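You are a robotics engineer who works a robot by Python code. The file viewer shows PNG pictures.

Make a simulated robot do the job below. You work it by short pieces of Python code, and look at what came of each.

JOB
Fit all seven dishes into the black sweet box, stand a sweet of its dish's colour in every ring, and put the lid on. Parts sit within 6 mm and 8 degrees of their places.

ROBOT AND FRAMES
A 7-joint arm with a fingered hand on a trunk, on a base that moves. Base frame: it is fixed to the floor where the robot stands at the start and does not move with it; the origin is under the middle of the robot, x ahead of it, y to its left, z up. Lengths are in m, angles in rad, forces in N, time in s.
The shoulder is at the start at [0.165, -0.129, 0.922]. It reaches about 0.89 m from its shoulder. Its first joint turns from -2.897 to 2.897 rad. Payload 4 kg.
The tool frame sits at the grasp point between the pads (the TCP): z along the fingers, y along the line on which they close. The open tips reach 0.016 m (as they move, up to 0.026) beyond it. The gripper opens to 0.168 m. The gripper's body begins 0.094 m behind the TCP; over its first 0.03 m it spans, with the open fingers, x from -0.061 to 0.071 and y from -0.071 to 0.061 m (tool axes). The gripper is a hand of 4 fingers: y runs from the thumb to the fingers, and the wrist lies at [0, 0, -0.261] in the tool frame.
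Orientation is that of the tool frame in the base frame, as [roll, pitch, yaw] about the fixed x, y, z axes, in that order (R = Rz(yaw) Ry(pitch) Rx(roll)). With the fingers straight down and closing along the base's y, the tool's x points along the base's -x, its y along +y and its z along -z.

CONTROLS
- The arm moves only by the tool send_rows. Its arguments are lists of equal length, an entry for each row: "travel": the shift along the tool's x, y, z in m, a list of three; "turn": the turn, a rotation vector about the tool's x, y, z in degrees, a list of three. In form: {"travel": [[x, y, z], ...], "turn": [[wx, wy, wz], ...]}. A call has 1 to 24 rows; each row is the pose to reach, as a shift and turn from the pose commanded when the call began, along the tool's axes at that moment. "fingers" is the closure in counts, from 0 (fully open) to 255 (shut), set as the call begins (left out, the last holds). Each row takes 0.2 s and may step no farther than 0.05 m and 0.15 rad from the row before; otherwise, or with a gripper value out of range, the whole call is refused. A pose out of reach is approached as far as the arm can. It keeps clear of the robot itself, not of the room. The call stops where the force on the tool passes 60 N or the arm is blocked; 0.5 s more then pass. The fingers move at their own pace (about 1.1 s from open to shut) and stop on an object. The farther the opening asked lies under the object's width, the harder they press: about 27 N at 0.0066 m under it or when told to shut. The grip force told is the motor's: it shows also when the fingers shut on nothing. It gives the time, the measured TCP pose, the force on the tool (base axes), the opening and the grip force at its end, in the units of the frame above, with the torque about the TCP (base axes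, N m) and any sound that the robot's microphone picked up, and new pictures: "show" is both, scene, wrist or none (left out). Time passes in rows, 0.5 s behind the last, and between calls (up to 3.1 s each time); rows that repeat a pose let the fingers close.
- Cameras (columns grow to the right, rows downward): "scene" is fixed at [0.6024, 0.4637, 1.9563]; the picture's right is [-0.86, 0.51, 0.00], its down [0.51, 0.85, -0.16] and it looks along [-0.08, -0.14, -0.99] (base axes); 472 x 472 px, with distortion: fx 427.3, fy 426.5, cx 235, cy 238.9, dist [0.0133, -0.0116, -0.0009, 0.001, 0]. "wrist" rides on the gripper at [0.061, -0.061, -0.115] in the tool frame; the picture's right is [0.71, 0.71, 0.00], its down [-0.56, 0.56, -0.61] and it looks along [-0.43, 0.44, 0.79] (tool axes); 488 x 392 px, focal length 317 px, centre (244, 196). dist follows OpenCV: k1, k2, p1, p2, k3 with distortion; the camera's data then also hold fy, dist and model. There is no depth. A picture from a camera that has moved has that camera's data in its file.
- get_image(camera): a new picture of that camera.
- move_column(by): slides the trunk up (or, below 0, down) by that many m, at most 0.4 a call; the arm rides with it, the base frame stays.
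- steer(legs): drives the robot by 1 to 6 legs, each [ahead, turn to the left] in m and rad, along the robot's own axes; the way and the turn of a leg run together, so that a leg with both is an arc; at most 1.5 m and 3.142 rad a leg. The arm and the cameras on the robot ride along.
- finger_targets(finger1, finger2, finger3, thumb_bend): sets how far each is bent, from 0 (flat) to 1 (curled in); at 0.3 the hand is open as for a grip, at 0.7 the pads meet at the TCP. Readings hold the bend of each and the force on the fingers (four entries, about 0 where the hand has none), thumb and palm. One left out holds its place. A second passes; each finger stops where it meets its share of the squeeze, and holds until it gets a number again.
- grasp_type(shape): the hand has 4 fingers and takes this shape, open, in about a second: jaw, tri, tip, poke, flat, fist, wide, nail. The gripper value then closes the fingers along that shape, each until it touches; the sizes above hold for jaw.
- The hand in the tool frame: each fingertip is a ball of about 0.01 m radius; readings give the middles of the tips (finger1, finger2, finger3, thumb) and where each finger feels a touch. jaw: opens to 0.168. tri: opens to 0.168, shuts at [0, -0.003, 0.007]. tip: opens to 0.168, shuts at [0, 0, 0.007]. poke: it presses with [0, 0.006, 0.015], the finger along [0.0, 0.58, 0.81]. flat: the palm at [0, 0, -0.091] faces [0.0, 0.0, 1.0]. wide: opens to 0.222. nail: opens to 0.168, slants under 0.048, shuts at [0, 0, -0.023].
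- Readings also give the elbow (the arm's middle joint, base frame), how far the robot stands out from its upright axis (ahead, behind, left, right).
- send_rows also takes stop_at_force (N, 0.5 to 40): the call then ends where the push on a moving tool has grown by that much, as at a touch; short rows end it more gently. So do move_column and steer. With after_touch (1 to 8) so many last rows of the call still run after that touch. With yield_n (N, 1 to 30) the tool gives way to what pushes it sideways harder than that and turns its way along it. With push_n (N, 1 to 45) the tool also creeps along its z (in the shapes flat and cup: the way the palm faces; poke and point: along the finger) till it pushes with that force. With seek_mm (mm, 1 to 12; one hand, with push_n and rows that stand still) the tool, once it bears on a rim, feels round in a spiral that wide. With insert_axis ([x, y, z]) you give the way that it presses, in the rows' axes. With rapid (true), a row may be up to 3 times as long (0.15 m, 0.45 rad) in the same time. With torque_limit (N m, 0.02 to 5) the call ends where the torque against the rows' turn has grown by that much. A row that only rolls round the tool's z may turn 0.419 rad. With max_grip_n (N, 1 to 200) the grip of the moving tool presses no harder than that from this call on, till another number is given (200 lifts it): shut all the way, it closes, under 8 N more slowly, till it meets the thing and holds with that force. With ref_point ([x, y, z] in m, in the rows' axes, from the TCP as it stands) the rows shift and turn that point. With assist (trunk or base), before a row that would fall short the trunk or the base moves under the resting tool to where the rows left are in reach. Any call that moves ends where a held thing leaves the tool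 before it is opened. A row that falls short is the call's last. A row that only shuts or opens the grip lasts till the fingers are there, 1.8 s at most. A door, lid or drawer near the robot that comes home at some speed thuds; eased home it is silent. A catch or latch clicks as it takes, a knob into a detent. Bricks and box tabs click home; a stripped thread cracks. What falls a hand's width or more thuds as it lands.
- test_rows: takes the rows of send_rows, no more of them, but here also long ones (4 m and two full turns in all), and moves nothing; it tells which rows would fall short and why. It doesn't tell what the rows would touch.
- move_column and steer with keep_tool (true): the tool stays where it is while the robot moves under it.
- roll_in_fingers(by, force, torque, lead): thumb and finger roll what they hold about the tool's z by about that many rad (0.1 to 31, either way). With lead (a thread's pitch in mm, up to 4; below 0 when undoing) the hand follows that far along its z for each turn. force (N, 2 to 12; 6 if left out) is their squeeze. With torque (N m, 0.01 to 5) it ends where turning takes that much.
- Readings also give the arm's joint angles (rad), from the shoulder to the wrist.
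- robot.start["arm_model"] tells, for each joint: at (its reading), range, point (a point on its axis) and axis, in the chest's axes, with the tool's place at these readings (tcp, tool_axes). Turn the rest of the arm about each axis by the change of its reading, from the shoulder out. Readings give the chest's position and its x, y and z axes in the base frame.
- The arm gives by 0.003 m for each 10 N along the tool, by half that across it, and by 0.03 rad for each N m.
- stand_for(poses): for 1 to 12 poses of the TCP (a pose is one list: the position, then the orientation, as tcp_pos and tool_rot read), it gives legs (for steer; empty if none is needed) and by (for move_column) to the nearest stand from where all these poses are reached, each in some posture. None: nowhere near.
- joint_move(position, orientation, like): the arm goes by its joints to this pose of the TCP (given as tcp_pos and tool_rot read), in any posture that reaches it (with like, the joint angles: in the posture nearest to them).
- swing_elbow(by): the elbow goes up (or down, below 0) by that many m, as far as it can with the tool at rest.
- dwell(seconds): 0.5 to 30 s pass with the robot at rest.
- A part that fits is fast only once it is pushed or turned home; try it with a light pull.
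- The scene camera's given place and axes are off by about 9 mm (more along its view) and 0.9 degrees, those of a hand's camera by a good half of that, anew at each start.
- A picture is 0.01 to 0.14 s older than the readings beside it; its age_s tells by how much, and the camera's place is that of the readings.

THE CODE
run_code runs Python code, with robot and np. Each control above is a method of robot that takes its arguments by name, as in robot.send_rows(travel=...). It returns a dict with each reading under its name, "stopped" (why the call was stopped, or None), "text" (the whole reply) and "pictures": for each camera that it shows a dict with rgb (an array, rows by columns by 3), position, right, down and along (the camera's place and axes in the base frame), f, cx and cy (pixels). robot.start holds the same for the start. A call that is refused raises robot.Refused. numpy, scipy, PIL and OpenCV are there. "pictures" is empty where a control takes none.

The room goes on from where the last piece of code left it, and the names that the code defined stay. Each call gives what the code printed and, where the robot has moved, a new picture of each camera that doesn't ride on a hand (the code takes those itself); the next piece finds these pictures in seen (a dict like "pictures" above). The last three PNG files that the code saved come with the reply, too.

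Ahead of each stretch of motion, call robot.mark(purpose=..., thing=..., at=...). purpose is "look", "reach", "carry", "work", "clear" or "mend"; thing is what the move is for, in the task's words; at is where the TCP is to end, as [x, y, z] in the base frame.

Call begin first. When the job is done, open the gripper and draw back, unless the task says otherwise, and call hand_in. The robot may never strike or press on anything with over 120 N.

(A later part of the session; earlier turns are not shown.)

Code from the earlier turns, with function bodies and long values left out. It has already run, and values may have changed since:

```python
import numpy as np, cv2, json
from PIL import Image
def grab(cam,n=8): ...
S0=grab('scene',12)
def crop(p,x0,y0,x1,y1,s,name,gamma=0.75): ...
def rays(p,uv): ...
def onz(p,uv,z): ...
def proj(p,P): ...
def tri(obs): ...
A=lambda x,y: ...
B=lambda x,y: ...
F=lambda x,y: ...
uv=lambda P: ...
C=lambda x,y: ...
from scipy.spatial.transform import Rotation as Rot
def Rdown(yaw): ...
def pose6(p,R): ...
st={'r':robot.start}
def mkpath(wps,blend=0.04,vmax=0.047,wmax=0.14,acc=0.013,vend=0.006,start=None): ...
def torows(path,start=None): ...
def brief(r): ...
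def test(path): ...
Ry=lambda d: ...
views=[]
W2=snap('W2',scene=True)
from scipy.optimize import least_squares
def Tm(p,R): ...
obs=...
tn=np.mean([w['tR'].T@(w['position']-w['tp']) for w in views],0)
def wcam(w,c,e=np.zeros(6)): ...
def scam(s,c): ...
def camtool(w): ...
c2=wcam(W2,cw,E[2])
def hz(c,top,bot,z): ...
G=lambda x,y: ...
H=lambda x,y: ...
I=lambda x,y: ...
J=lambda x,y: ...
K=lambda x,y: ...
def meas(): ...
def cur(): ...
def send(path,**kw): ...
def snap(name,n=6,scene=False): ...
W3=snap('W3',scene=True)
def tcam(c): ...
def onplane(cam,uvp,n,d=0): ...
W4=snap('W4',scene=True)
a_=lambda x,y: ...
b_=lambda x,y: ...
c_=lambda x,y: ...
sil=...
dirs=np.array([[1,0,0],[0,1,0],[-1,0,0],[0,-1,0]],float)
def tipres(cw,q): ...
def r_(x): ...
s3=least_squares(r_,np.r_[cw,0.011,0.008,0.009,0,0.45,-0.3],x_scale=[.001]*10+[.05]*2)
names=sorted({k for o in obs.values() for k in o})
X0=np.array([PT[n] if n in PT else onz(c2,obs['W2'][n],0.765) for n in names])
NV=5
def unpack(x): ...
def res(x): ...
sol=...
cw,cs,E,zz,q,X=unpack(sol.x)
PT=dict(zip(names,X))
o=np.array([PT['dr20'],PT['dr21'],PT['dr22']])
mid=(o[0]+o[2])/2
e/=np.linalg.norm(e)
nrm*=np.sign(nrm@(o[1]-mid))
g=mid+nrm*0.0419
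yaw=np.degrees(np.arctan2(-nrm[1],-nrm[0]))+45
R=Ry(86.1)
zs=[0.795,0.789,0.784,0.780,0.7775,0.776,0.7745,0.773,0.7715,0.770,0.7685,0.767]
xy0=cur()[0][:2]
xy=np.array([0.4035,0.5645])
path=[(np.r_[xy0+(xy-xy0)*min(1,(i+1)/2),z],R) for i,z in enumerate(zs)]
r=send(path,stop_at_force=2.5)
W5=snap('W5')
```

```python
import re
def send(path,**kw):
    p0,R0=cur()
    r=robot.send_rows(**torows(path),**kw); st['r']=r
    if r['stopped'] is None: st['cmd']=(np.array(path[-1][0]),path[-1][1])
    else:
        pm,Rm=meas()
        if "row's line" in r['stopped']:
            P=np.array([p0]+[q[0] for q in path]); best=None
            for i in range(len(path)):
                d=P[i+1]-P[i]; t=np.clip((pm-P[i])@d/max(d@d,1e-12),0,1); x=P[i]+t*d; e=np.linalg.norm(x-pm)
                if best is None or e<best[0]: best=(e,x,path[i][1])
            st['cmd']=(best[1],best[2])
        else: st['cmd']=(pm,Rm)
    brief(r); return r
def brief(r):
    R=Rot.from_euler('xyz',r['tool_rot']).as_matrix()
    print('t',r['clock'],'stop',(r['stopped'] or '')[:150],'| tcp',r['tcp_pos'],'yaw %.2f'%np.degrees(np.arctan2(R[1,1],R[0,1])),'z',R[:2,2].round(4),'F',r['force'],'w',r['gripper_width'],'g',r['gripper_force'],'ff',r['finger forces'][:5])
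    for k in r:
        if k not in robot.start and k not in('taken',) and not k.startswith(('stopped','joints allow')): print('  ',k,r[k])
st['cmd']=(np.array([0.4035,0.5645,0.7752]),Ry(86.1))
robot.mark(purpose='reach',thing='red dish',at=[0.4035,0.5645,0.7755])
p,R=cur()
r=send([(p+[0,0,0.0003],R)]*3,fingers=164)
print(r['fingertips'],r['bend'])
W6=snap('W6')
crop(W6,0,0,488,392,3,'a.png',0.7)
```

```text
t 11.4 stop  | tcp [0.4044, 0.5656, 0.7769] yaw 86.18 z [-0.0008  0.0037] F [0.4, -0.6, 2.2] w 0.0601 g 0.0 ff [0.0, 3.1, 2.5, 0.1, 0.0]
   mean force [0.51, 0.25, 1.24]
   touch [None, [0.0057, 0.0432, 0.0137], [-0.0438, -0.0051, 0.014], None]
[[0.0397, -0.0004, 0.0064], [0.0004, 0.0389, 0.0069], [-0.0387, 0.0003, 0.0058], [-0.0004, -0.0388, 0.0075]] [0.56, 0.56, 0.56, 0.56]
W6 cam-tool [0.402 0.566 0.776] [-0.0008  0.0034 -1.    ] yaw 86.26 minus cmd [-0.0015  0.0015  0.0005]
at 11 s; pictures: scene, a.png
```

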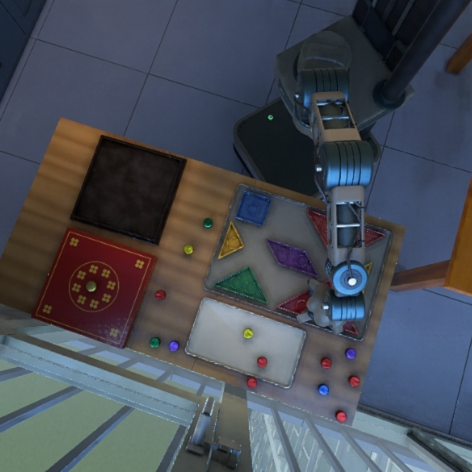

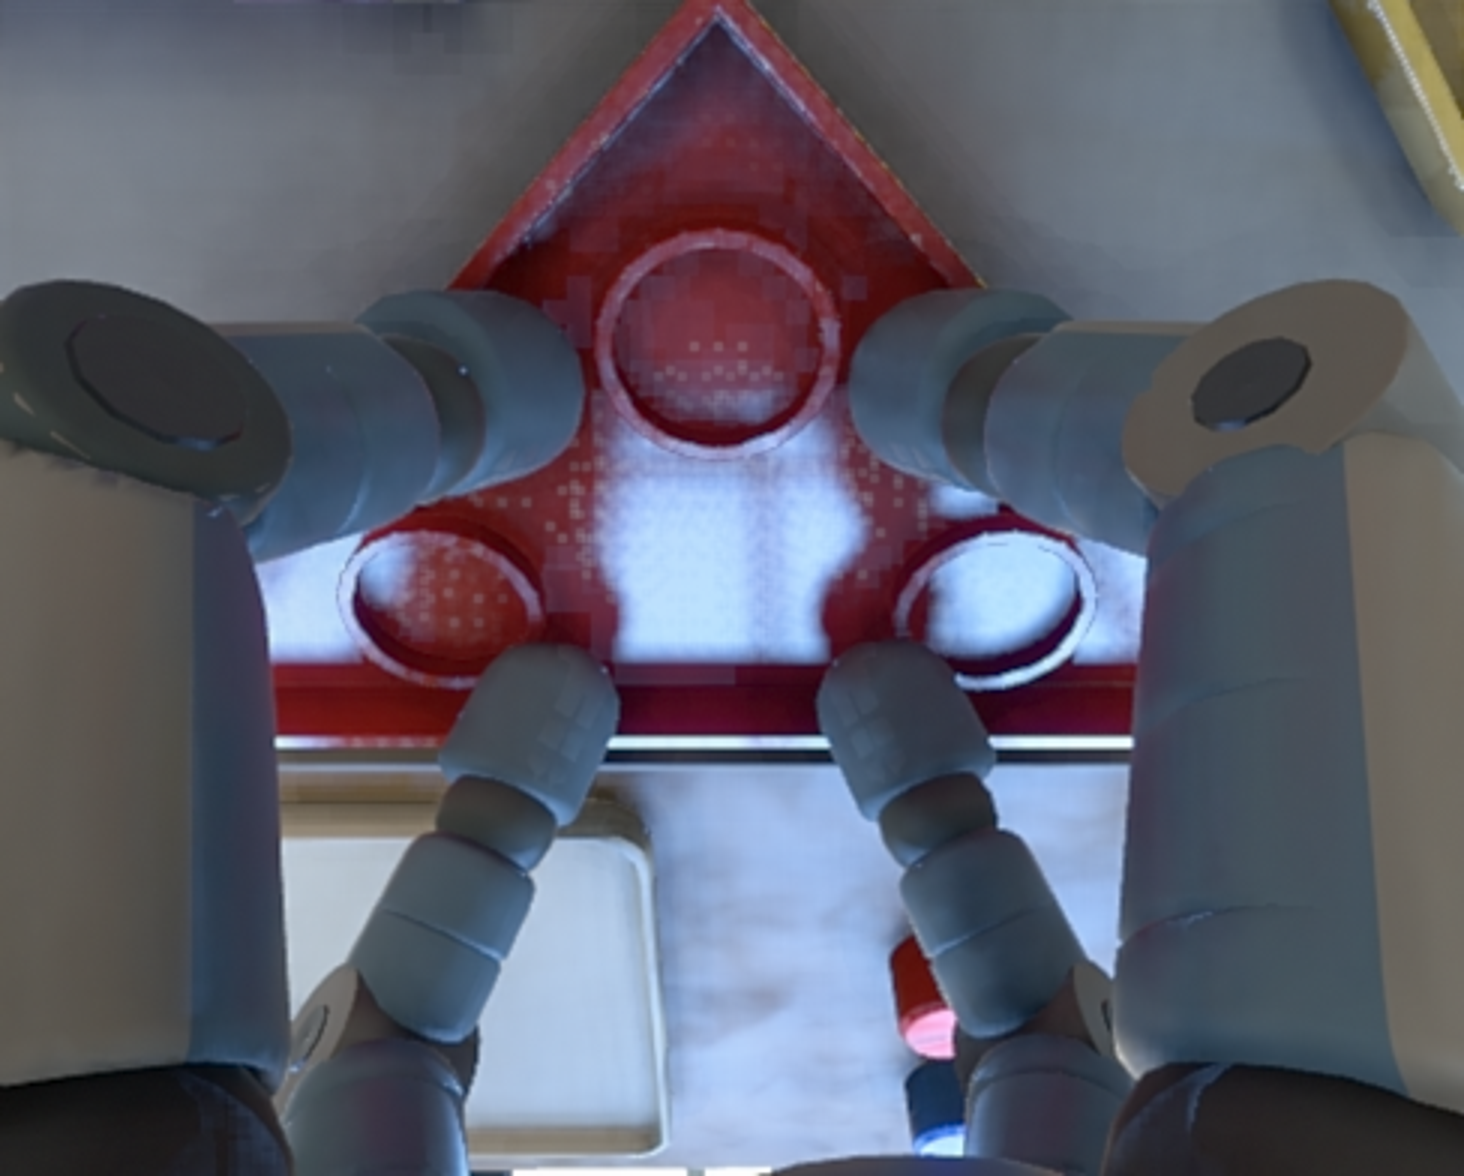

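```python
p,R=cur()
r=send([(p+[0,0,0.0005],R)]*3,fingers=154)
print(r['fingertips'],r['bend'])
W7=snap('W7')
crop(W7,0,0,488,392,2,'a.png',0.7)
```

```text
t 12.7 stop  | tcp [0.4044, 0.5656, 0.777] yaw 86.18 z [-0.0009  0.0017] F [0.2, 0.0, 0.6] w 0.0657 g 0.0 ff [0.9, 12.0, 10.5, 0.0, 1.6]
   mean force [0.49, -0.46, 0.96]
   touch [[0.0519, 0.0, 0.007], [0.0039, 0.0445, 0.013], [-0.0447, -0.0026, 0.0129], [0.0002, -0.0521, 0.0074]]
[[0.0424, 0.0003, 0.007], [0.0005, 0.0396, 0.0062], [-0.0387, 0.0003, 0.0058], [-0.0002, -0.042, 0.0056]] [0.55, 0.56, 0.56, 0.54]
W7 cam-tool [0.402  0.5661 0.7761] [-0.0015  0.0017 -1.    ] yaw 86.23 minus cmd [-0.0015  0.0016  0.0001]
at 13 s; pictures: scene, a.png
```

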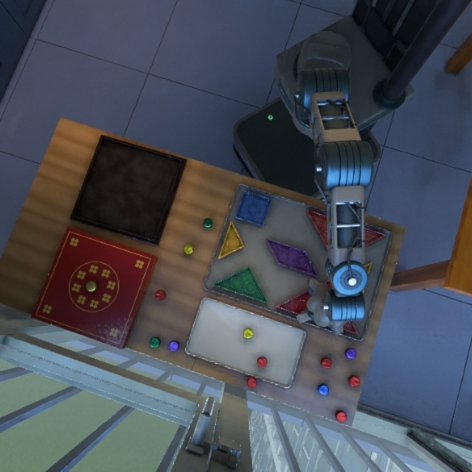

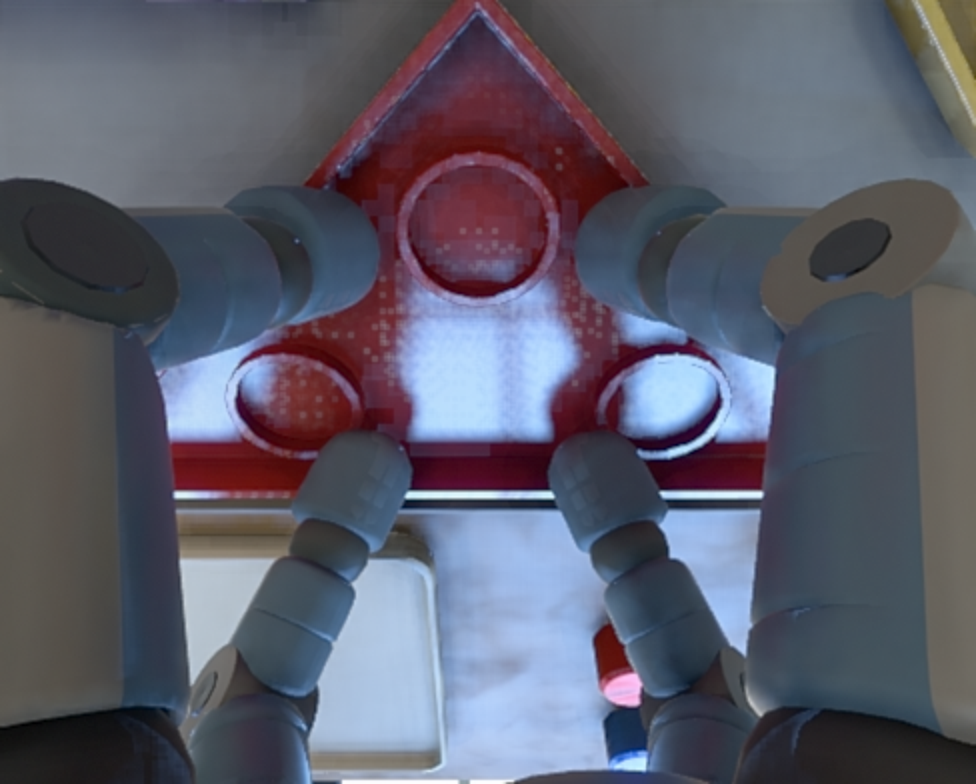

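```python
robot.mark(purpose='carry',thing='red dish',at=[0.75,0.06,0.778])
p,R=cur()
r=send([(p+[0,0,d],R) for d in (0,0,0.002,0.006,0.013,0.022,0.030,0.035)],fingers=149)
print(r['fingertips'],r['bend'])
W8=snap('W8',scene=True)
crop(W8,0,0,488,392,3,'a.png',0.7)
```

```text
t 15.4 stop  | tcp [0.4044, 0.5661, 0.8119] yaw 86.30 z [-0.0018  0.0037] F [-0.3, -0.3, 1.3] w 0.07 g 0.1 ff [0.0, 0.1, 0.0, 0.1, 0.1]
[[0.043, 0.0001, 0.0066], [0.0007, 0.0451, 0.0058], [-0.045, -0.0002, 0.0063], [0.0005, -0.0433, 0.0062]] [0.54, 0.53, 0.53, 0.54]
W8 cam-tool [0.4027 0.5658 0.8108] [-0.0003  0.004  -1.    ] yaw 86.21 minus cmd [-0.0008  0.0013 -0.0002]
at 15 s; pictures: scene, a.png
```

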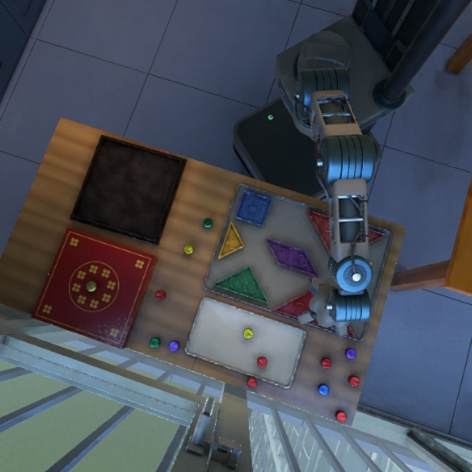

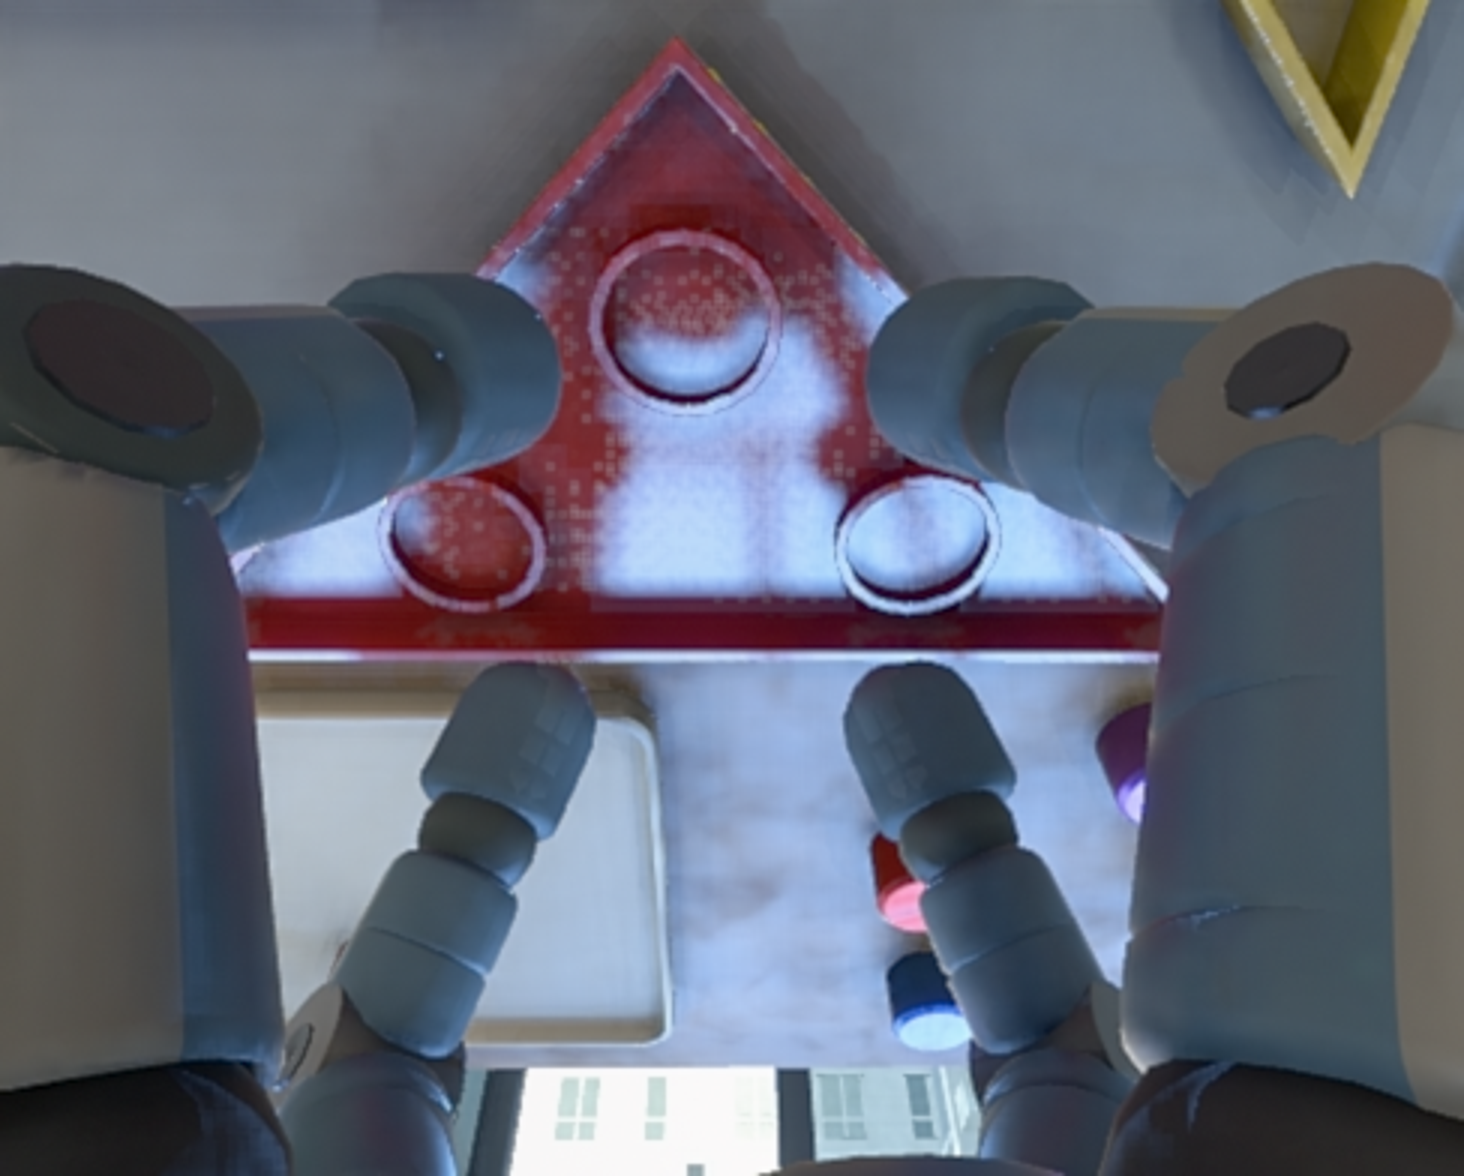

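```python
from scipy.ndimage import map_coordinates, gaussian_filter
a0=0.06; MG=0.0008; WT=0.0028
def offs(P,m):
    P=np.array(P,float); n=len(P); out=[]
    for i in range(n):
        e1=P[i]-P[i-1]; e2=P[(i+1)%n]-P[i]; e1/=np.linalg.norm(e1); e2/=np.linalg.norm(e2)
        n1=np.array([-e1[1],e1[0]]); n2=np.array([-e2[1],e2[0]]); out.append(P[i]+m*(n1+n2)/(1+n1@n2))
    return np.array(out)
s2_=np.sqrt(2)
# local frames (nominal tangram outline, ccw); triangles: origin mid hypotenuse, apex along +y
NOM={'L':np.array([[-2,0],[2,0],[0,2]])*a0,'M':np.array([[-s2_,0],[s2_,0],[0,s2_]])*a0,'S':np.array([[-1,0],[1,0],[0,1]])*a0,
     'Q':np.array([[-1,-1],[1,-1],[1,1],[-1,1]])*a0/s2_,'P':np.array([[-0.5,-0.5],[1.5,-0.5],[0.5,0.5],[-1.5,0.5]])*a0}
RINGS={'L':[(0,0.0735),(-0.0475,0.026),(0.0475,0.026)],'M':[(-0.022,0.027),(0.022,0.027)],'S':[(0,0.025)],'Q':[(0,0)],'P':[(-0.028,0),(0.028,0)]}
RZ=-0.009
def model(kind,rings=True,inner=True):
    pts=[];tan=[];tag=[]
    for j,m in enumerate([MG,MG+WT] if inner else [MG]):
        P=offs(NOM[kind],m)
        for i in range(len(P)):
            a,b=P[i],P[(i+1)%len(P)];L=np.linalg.norm(b-a)
            for t in np.arange(0.004,L-0.004,0.002): pts.append(np.r_[a+(b-a)*t/L,0]);tan.append(np.r_[(b-a)/L,0]);tag.append(j*4+i)
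    if rings:
        for k,c in enumerate(RINGS[kind]):
            for rr in (0.0168,0.0147):
                for t in np.arange(0,2*np.pi,0.15): pts.append([c[0]+rr*np.cos(t),c[1]+rr*np.sin(t),RZ]);tan.append([-np.sin(t),np.cos(t),0]);tag.append(10+k)
    return np.array(pts),np.array(tan),np.array(tag)
def xf(pose,P):  # pose: x,y,z,yaw,(tiltx,tilty)
    R=Rot.from_rotvec([0,0,pose[3]]).as_matrix()
    if len(pose)>4: R=R@Rot.from_rotvec([pose[4],pose[5],0]).as_matrix()
    P=np.array(P,float)
    if P.shape[-1]==2: P=np.c_[P,np.zeros(len(P))]
    return P@R.T+pose[:3]
def fingermask(w):
    m=np.zeros((392,488),np.uint8); cam=tcam(cw)
    for i,t in enumerate(w['tips']):
        d=dirs[i]; r=t@d; base=d*0.047+[0,0,-0.095]; kn=d*(0.066+(r-0.035)*0.22)+[0,0,-0.047+ (t[2]-0.007)*0.5]
        for a,b,rad in [(t+d*0.002,kn,0.0135),(kn,base,0.018)]:
            for s in np.linspace(0,1,25):
                c=a+(b-a)*s; dep=(c-cam['position'])@cam['along']
                if dep<0.02: continue
                q=proj(cam,c)[0]; dist=np.linalg.norm(c-cam['position'])
                if abs(q).max()<3000: cv2.circle(m,(int(q[0]),int(q[1])),int(rad*317/dep*(dist/dep)**0.5),1,-1)
    return m
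def detect(cam,P,T,rng,mask=None):
    img=cam.setdefault('g',gaussian_filter((cam['rgb']/255.)**0.7*255,(0.5,0.5,0)))
    q=proj(cam,P); t=proj(cam,P+T*0.001)-q; t/=np.linalg.norm(t,axis=1,keepdims=True); n=np.c_[-t[:,1],t[:,0]]
    s=np.arange(-rng-0.5,rng+0.51,0.125); H,W=img.shape[:2]
    prof=0
    for o in (-1,0,1):
        Q=q[:,None]+n[:,None]*s[None,:,None]+t[:,None]*o
        prof=prof+np.stack([map_coordinates(img[...,c],[Q[...,1]-0.5,Q[...,0]-0.5],order=1,mode='nearest') for c in range(3)],-1)/3
    gr=np.linalg.norm(prof[:,8:]-prof[:,:-8],axis=2); ss=s[4:-4]
    k=(gr*(1-0.25*(ss/rng)**2)).argmax(1); gm=gr[np.arange(len(k)),k]
    ok=(k>0)&(k<len(ss)-1)&(gm>7)&(q[:,0]>2)&(q[:,0]<W-2)&(q[:,1]>2)&(q[:,1]<H-2)&((P-cam['position'])@cam['along']>0.03)
    if mask is not None: ok&=mask[np.clip(q[:,1].astype(int),0,H-1),np.clip(q[:,0].astype(int),0,W-1)]==0
    return q+n*ss[k][:,None],n,ok
def vcam(w):
    c=wcam(w,cw,w.get('E',np.zeros(6))); c['mask']=fingermask(w); return c
def fit(mod,pose,cams,sig,rngs=(4,2.5,1.8,1.5),verbose=True):
    P,T,tag=mod; pose=np.array(pose,float); p0=pose.copy(); sig=np.array(sig,float)
    for rng in rngs:
        dets=[detect(c,xf(pose,P),xf(pose,P+T)-xf(pose,P),rng,c.get('mask')) for c in cams]
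        def f(x): return np.concatenate([((proj(c,xf(x,P[ok]))-q[ok])*n[ok]).sum(1)/0.5 for c,(q,n,ok) in zip(cams,dets) if ok.any()]+[3*(x-p0)/sig])
        s=least_squares(f,pose,loss='cauchy',x_scale=sig); pose=s.x
    if verbose: print('fit',pose[:3],'yaw %.2f'%np.degrees(pose[3]),'tilt',np.degrees(pose[4:]).round(2),'n',len(s.fun),'med px %.2f'%(np.median(abs(s.fun))*0.5))
    return pose
def overlay(cam,items,name,box=(0,0,488,392),s=3,gamma=0.7):
    x0,y0,x1,y1=box; a=(255*(cam['rgb'][y0:y1,x0:x1]/255.)**gamma).clip(0,255).astype(np.uint8)
    a=np.array(Image.fromarray(a).resize(((x1-x0)*s,(y1-y0)*s),Image.BICUBIC))
    for P,col in items:
        P=np.array(P); P=P[(P-cam['position'])@cam['along']>0.03]
        if len(P)==0: continue
        for q in (proj(cam,P)-[x0,y0])*s:
            if 0<=q[0]<a.shape[1] and 0<=q[1]<a.shape[0]: cv2.circle(a,(int(q[0]*8-4),int(q[1]*8-4)),10,col,-1,cv2.LINE_AA,3)
    Image.fromarray(a).save(name)
for i in range(5): views[i]['E']=E[i]
mL=model('L')
pr2=np.r_[mid,np.arctan2(nrm[1],nrm[0])-np.pi/2]
for w in (W2,W3,W4,W5,W6,W7): pp=fit(mL,pr2,[vcam(w)],[.01,.01,.003,.05])
c8=vcam(W8)
q3=onz(c8,[F(677,38)],0.769); q4=onz(c8,[F(685,322),F(461,543),F(918,545)],0.760); print(q3,q4)
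hm=(q4[1]+q4[2])/2; dn=q4[0]-hm; dn/=np.linalg.norm(dn)
p8=fit(mL,np.r_[(hm-dn*0.026)[:2],0.769,np.arctan2(dn[1],dn[0])-np.pi/2,0,0],[c8],[.01,.01,.01,.05,.1,.1])
overlay(c8,[(xf(p8,mL[0]),(0,255,0))],'a.png')
Image.fromarray((c8['rgb']*(1+c8['mask'][...,None]*0.8)).clip(0,255).astype(np.uint8)).save('b.png')
crop(W8['scene'],250,240,400,370,7,'c.png')
```

```text
fit [0.4339 0.5923 0.7703] yaw -228.97 tilt [] n 731 med px 0.27
fit [0.4336 0.5928 0.7698] yaw -228.92 tilt [] n 384 med px 0.37
fit [0.4336 0.5929 0.7693] yaw -228.84 tilt [] n 308 med px 0.41
fit [0.4345 0.5931 0.7703] yaw -229.04 tilt [] n 219 med px 0.46
fit [0.4325 0.5926 0.7698] yaw -229.16 tilt [] n 254 med px 0.45
fit [0.4324 0.5926 0.7699] yaw -229.08 tilt [] n 257 med px 0.48
[0.3557 0.5175 0.769 ] [[0.39   0.5469 0.76  ]
 [0.4575 0.5423 0.76  ]
 [0.3953 0.6142 0.76  ]]
fit [0.4454 0.5946 0.7691] yaw -229.72 tilt [2.77 0.91] n 372 med px 0.29
at 15 s; pictures: a.png, b.png, c.png
```

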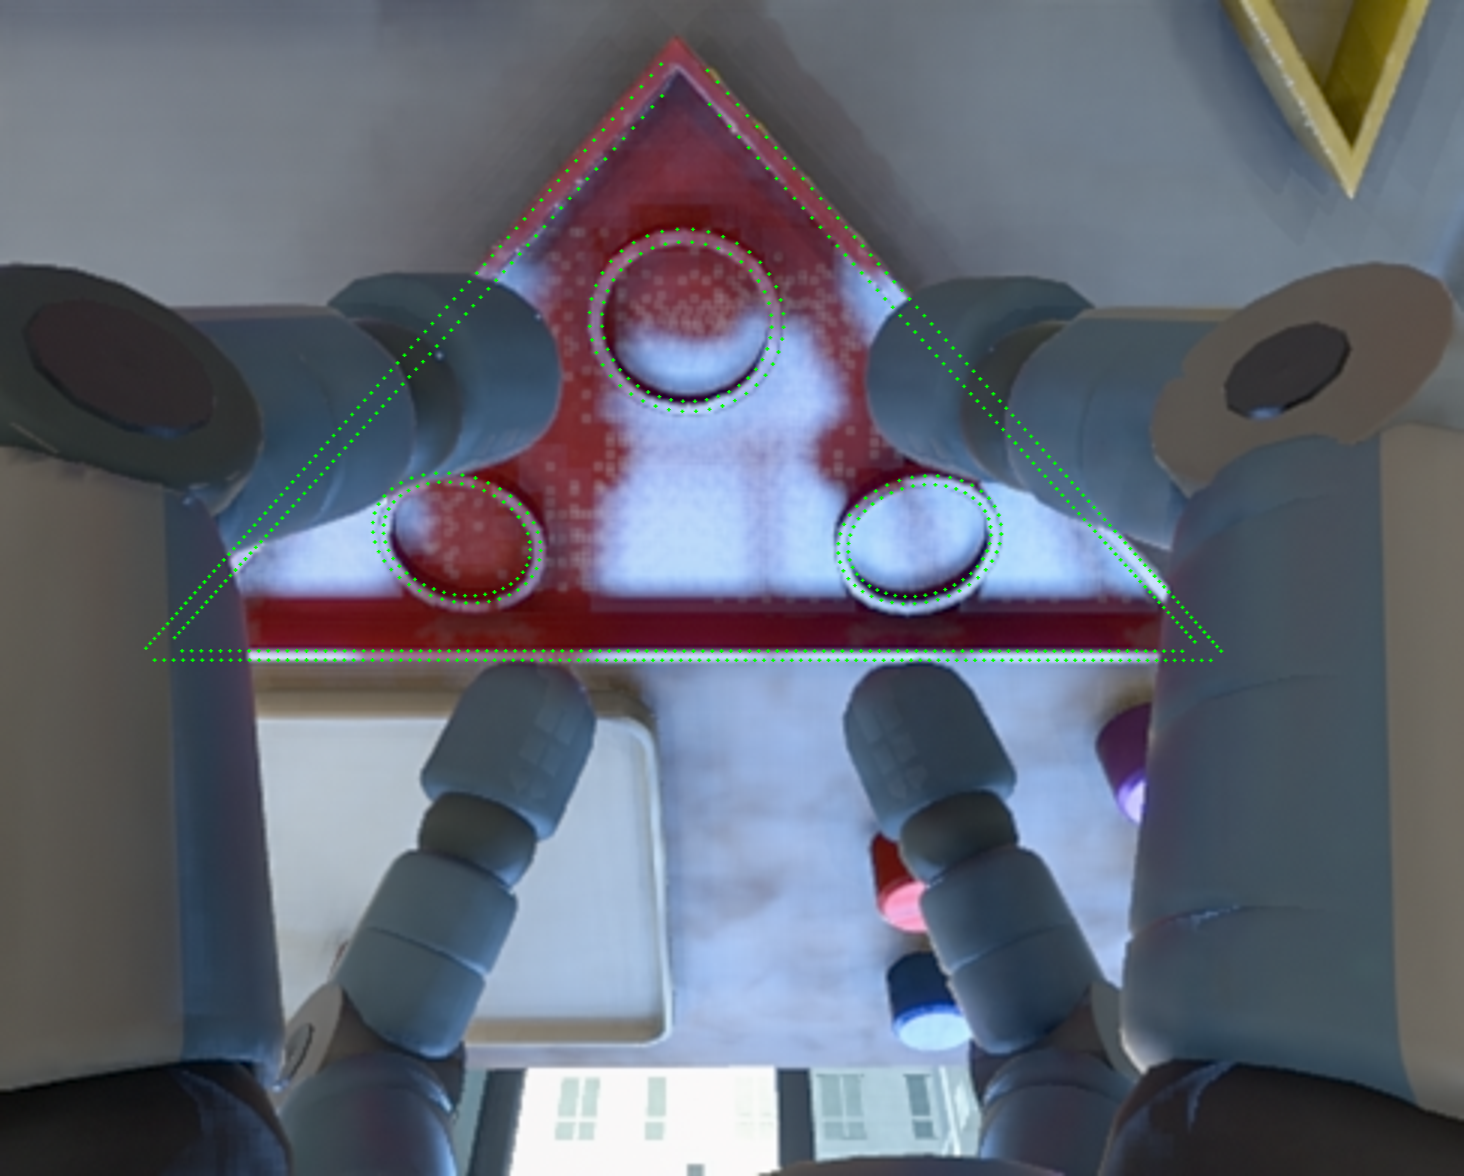

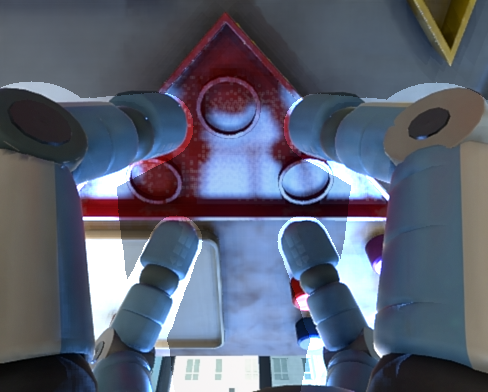

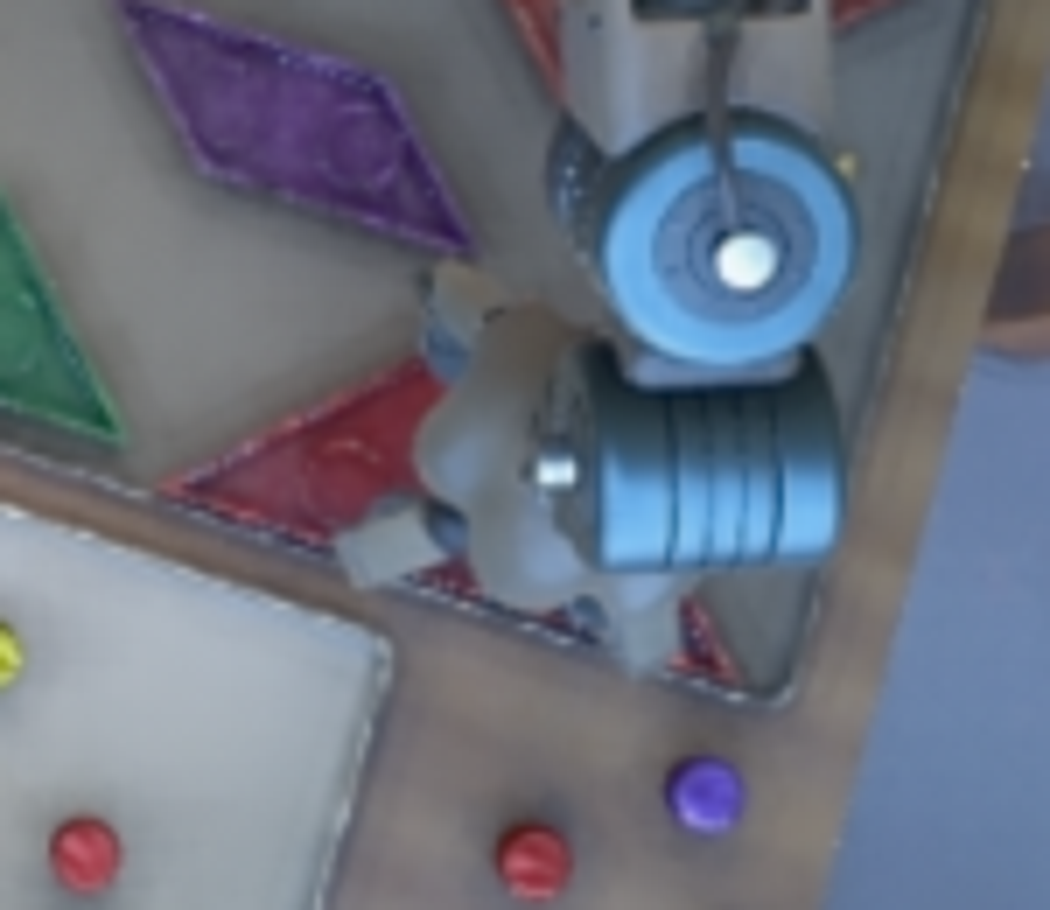

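```python
def fitring(cams,c,z,rngs=(5,3,2,1.5),fixz=False,v=True):
    t=np.arange(0,2*np.pi,0.1); x=np.array([c[0],c[1],z,0.0168,0.0147]); x0=x.copy()
    def pts(x): return np.concatenate([np.c_[x[0]+rr*np.cos(t),x[1]+rr*np.sin(t),0*t+x[2]] for rr in x[3:5]])
    T=np.tile(np.c_[-np.sin(t),np.cos(t),0*t],(2,1))
    for rng in rngs:
        dets=[detect(cm,pts(x),T,rng,cm.get('mask')) for cm in cams]
        f=lambda x:np.concatenate([((proj(cm,pts(x)[ok])-q[ok])*n[ok]).sum(1)/0.5 for cm,(q,n,ok) in zip(cams,dets) if ok.any()]+[(x-x0)/[.01,.01,1e-5 if fixz else .003,.0002,.0002]])
        x=least_squares(f,x,loss='cauchy',x_scale=0.001).x
    return x
cams=[vcam(w) for w in (W2,W3,W4)]
mLr=model('L',rings=False)
pr=fit(mLr,pr2,cams,[.01,.01,.003,.05])
Ri=Rot.from_rotvec([0,0,pr[3]]).as_matrix()
for n in ('qr20','qr21','qr22'):
    x=fitring(cams,PT[n],0.760,rngs=(2,1.5,1.5)); print(n,Ri.T@(x[:3]-pr[:3]),x[3:])
p8=fit(mLr,np.r_[p8[:2],0.7695,p8[3]],[c8],[.01,.01,.0003,.05]); Ri=Rot.from_rotvec([0,0,p8[3]]).as_matrix()
for c in q4:
    x=fitring([c8],c,0.760,rngs=(2,1.5,1.5),fixz=True); print(Ri.T@(x[:3]-p8[:3]),x[3:])
overlay(c8,[(xf(p8,mL[0]),(0,255,0))],'a.png',(70,0,400,240),4)
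overlay(cams[0],[(xf(pr,mL[0]),(0,255,0))],'b.png',(90,10,400,200),4)
```

```text
fit [0.4337 0.5925 0.7699] yaw -229.02 tilt [] n 968 med px 0.25
qr20 [ 0.0001  0.0731 -0.0069] [0.0169 0.0146]
qr21 [ 0.047   0.0256 -0.0078] [0.0171 0.0145]
qr22 [-0.0483  0.0229 -0.0117] [0.0176 0.015 ]
fit [0.4448 0.5953 0.7693] yaw -228.90 tilt [] n 204 med px 0.16
[-0.0004  0.0719 -0.0093] [0.017  0.0148]
[-0.0483  0.0243 -0.0093] [0.0175 0.0148]
[ 0.0467  0.0242 -0.0093] [0.0174 0.0147]
at 15 s; pictures: a.png, b.png
```

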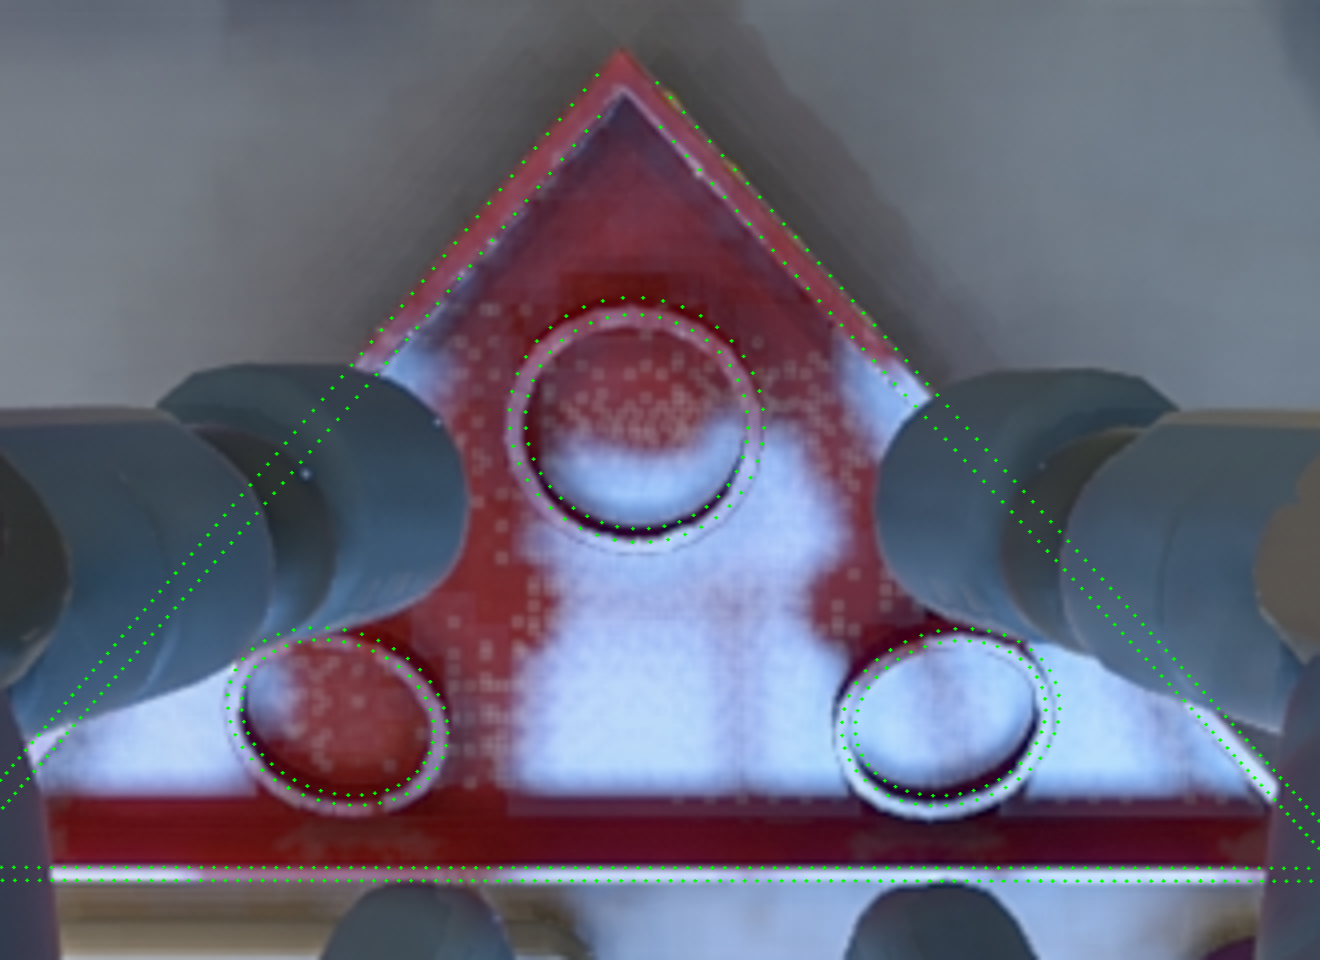

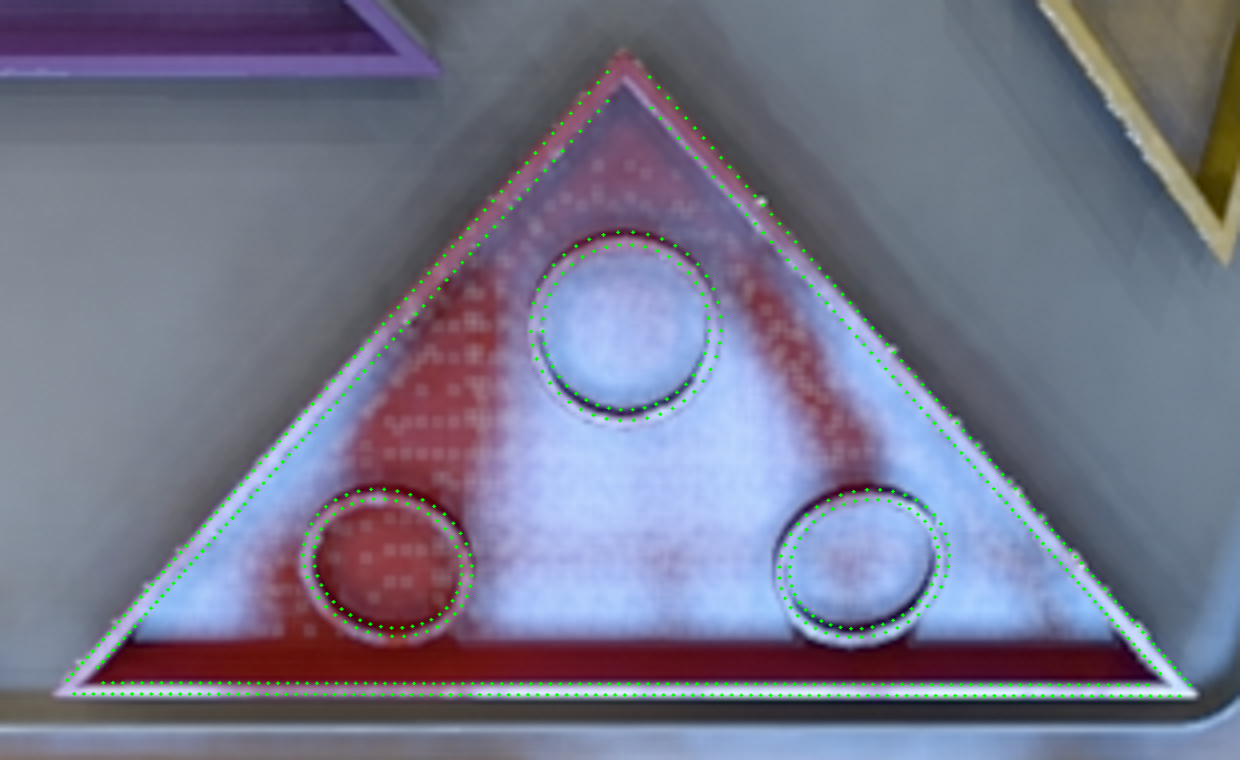

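```python
RZ=-0.007; RINGS['L']=[(0,0.0731),(-0.047,0.026),(0.047,0.026)]
mL=model('L')
p8=fit(mL,p8,[c8],[.01,.01,.0005,.05])
gp=xf(p8,[[0,0.0152]])[0]; print(gp)
robot.mark(purpose='mend',thing='red dish',at=[float(gp[0]),float(gp[1]),0.775])
r=robot.grasp_type(shape='tip'); st['r']=r; brief(r); print(r['fingertips'],r['bend'])
W9=snap('W9')
crop(W9,0,0,488,392,2,'a.png',0.7)
```

```text
fit [0.4454 0.5952 0.7689] yaw -228.96 tilt [] n 410 med px 0.25
[0.4339 0.5852 0.7689]
t 16.3 stop  | tcp [0.4042, 0.5661, 0.8118] yaw 86.30 z [-0.0019  0.0017] F [-0.7, 0.0, -1.0] w 0.167 g 0.1 ff [0.1, 0.0, 0.0, 0.1, 0.0]
[[0.1191, 0.0001, -0.0088], [-0.0002, 0.0923, 0.0076], [-0.1176, -0.0003, -0.0074], [0.0001, -0.0922, 0.0067]] [0.1, 0.31, 0.11, 0.3]
W9 cam-tool [0.4026 0.5657 0.8106] [-0.0004  0.0038 -1.    ] yaw 86.23 minus cmd [-0.0009  0.0012 -0.0004]
at 16 s; pictures: scene, a.png
```

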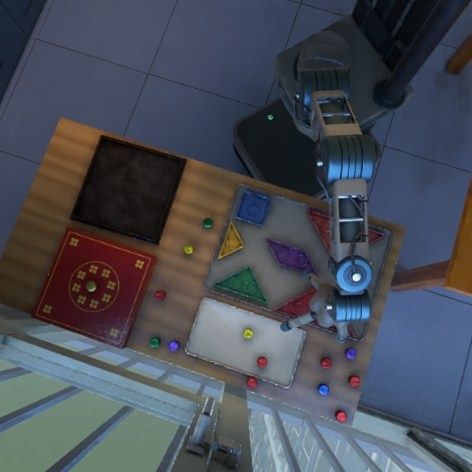

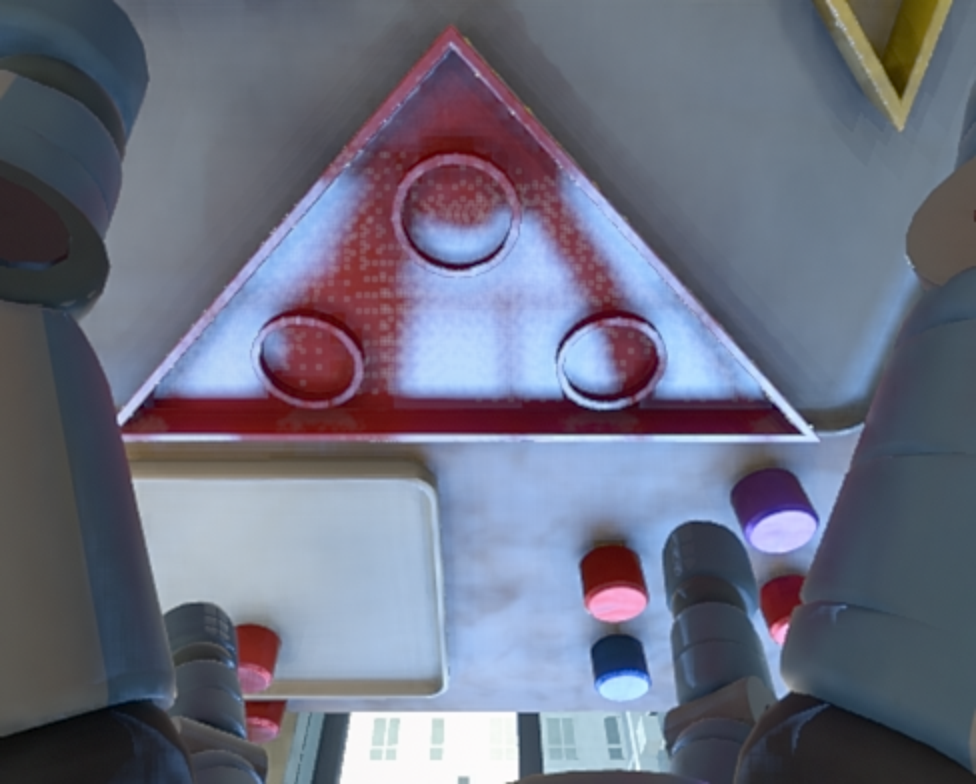

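```python
cnt=lambda r:int(round((0.0935-r)/0.000328))
gp=xf(p8,[[0,0.0168]])[0]; yaw=np.degrees(p8[3])%360; print(gp,yaw)
r=send(mkpath([((gp[0]+0.001,gp[1]-0.001,0.797),Ry(yaw))],acc=0.016),fingers=cnt(0.0767))
print(r['fingertips'],r['bend'])
W10=snap('W10'); c=vcam(W10)
p10=fit(mL,p8,[c],[.01,.01,.0005,.05])
overlay(c,[(xf(p10,mL[0]),(0,255,0))],'a.png')
def local(pose,P): return (np.array(P)-pose[:3])@Rot.from_rotvec([0,0,pose[3]]).as_matrix()
def tipsw(w): return w['tp']+w['tips']@w['tR'].T
print(local(p10,tipsw(W10)))
```

```text
[0.4327 0.5842 0.7689] 131.0370868688428
t 18.8 stop  | tcp [0.434, 0.5836, 0.7984] yaw 131.12 z [-0.0036  0.0056] F [0.7, 0.2, -0.3] w 0.1332 g 0.1 ff [0.0, 0.0, 0.1, 0.0, 0.0]
[[0.1241, 0.0, -0.0124], [0.0007, 0.0761, 0.006], [-0.1247, -0.0003, -0.0136], [0.0, -0.0779, 0.0072]] [0.05, 0.38, 0.05, 0.38]
W10 cam-tool [0.4337 0.5823 0.7981] [-0.0029  0.0068 -1.    ] yaw 131.06 minus cmd [-0.     -0.0008  0.0011]
fit [0.447  0.5937 0.7695] yaw -228.96 tilt [] n 662 med px 0.32
[[ 0.      0.1416  0.0407]
 [ 0.0763  0.0182  0.0232]
 [-0.0002 -0.1072  0.0425]
 [-0.0777  0.0175  0.0209]]
at 19 s; pictures: scene, a.png
```

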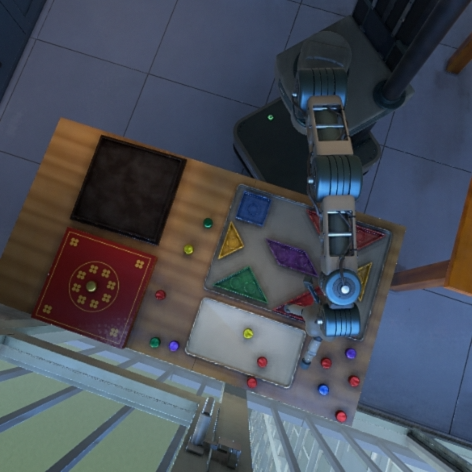

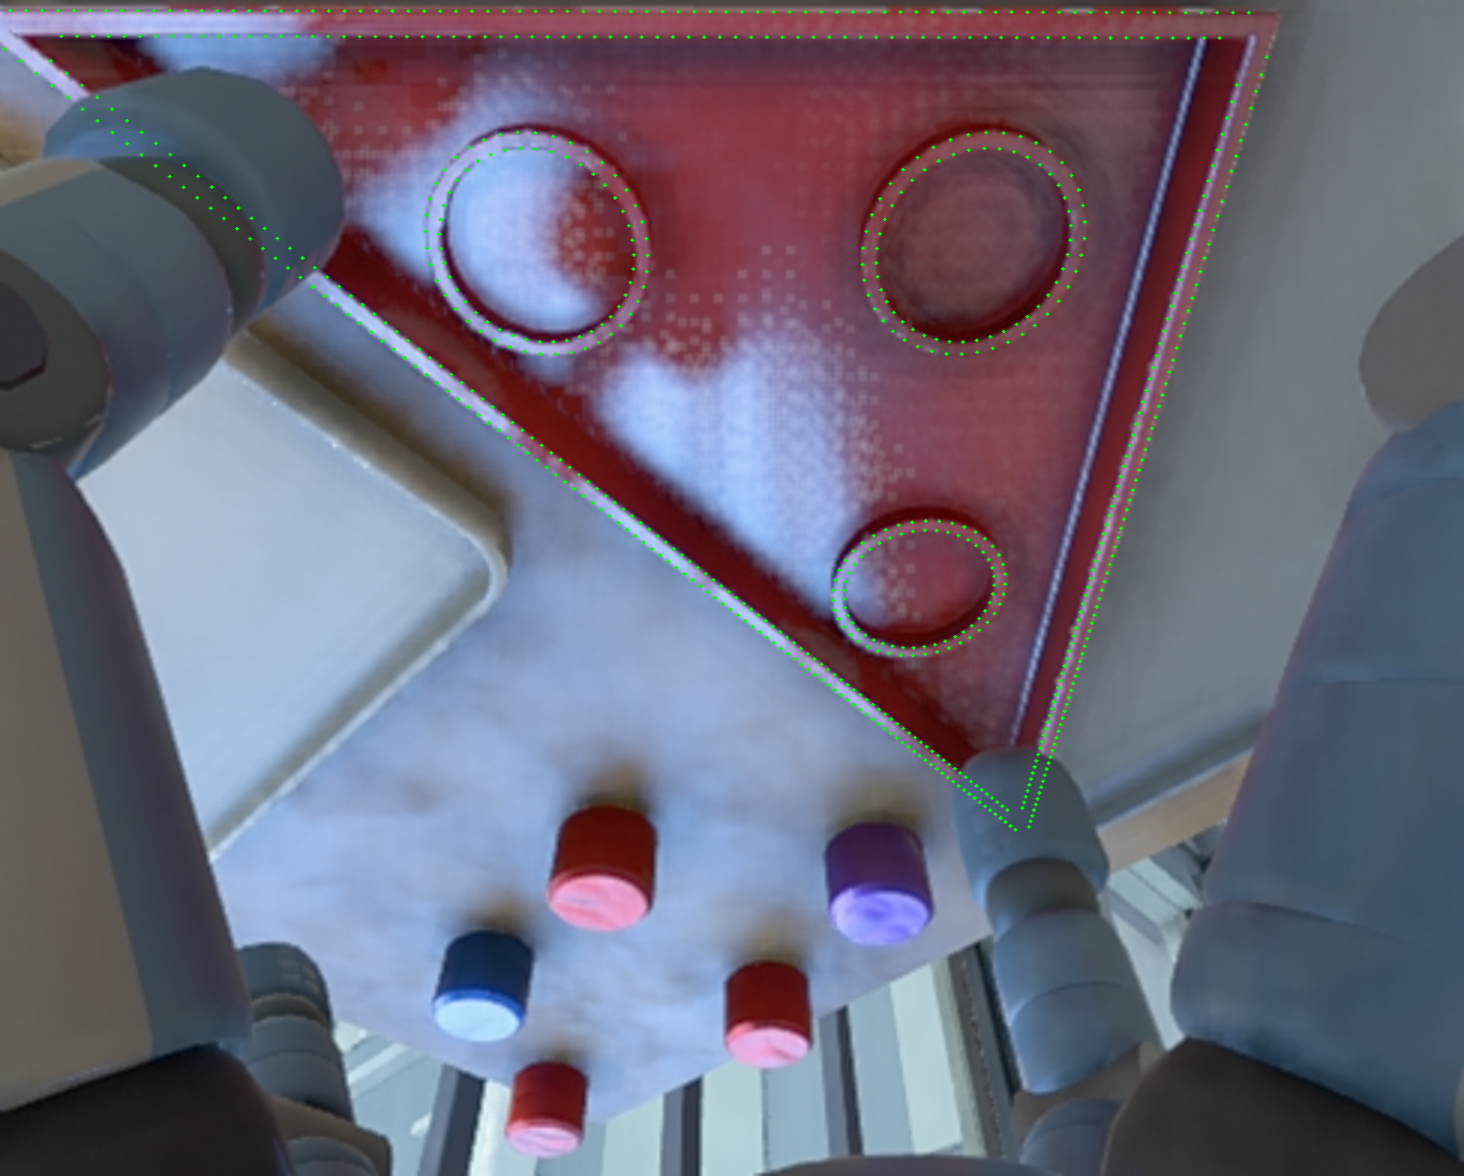

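```python
p,R=cur()
R2=R@Rot.from_rotvec([0.008,0,0]).as_matrix(); print((R2[:,2]-R[:,2])@R[:,1])
dv=np.array([0.755,0.656,0])*0.001
path=[(np.r_[(p+dv)[:2],z],R2) for z in (0.792,0.786,0.781,0.778,0.776,0.7745,0.773,0.7715,0.770,0.769)]
r=send(path,stop_at_force=4)
print(r['fingertips'],cur()[0])
```

```text
-0.007999914666939731
t 21.4 stop stopped in row 10: the force on the tool changed by as much as was asked; the commanded pose now lies on the row's line, as far along as the tool got | tcp [0.4348, 0.5833, 0.7738] yaw 131.06 z [-0.0027 -0.0015] F [1.1, -0.5, 2.0] w 0.1365 g 0.0 ff [0.1, 2.2, 0.0, 0.0, 0.1]
   touch [None, [-0.0014, 0.0825, 0.0164], None, None]
[[0.1241, 0.0, -0.0124], [0.0001, 0.0769, 0.0074], [-0.1247, -0.0003, -0.0136], [0.0, -0.0779, 0.0072]] [0.4344 0.5838 0.7738]
at 21 s; pictures: scene
```

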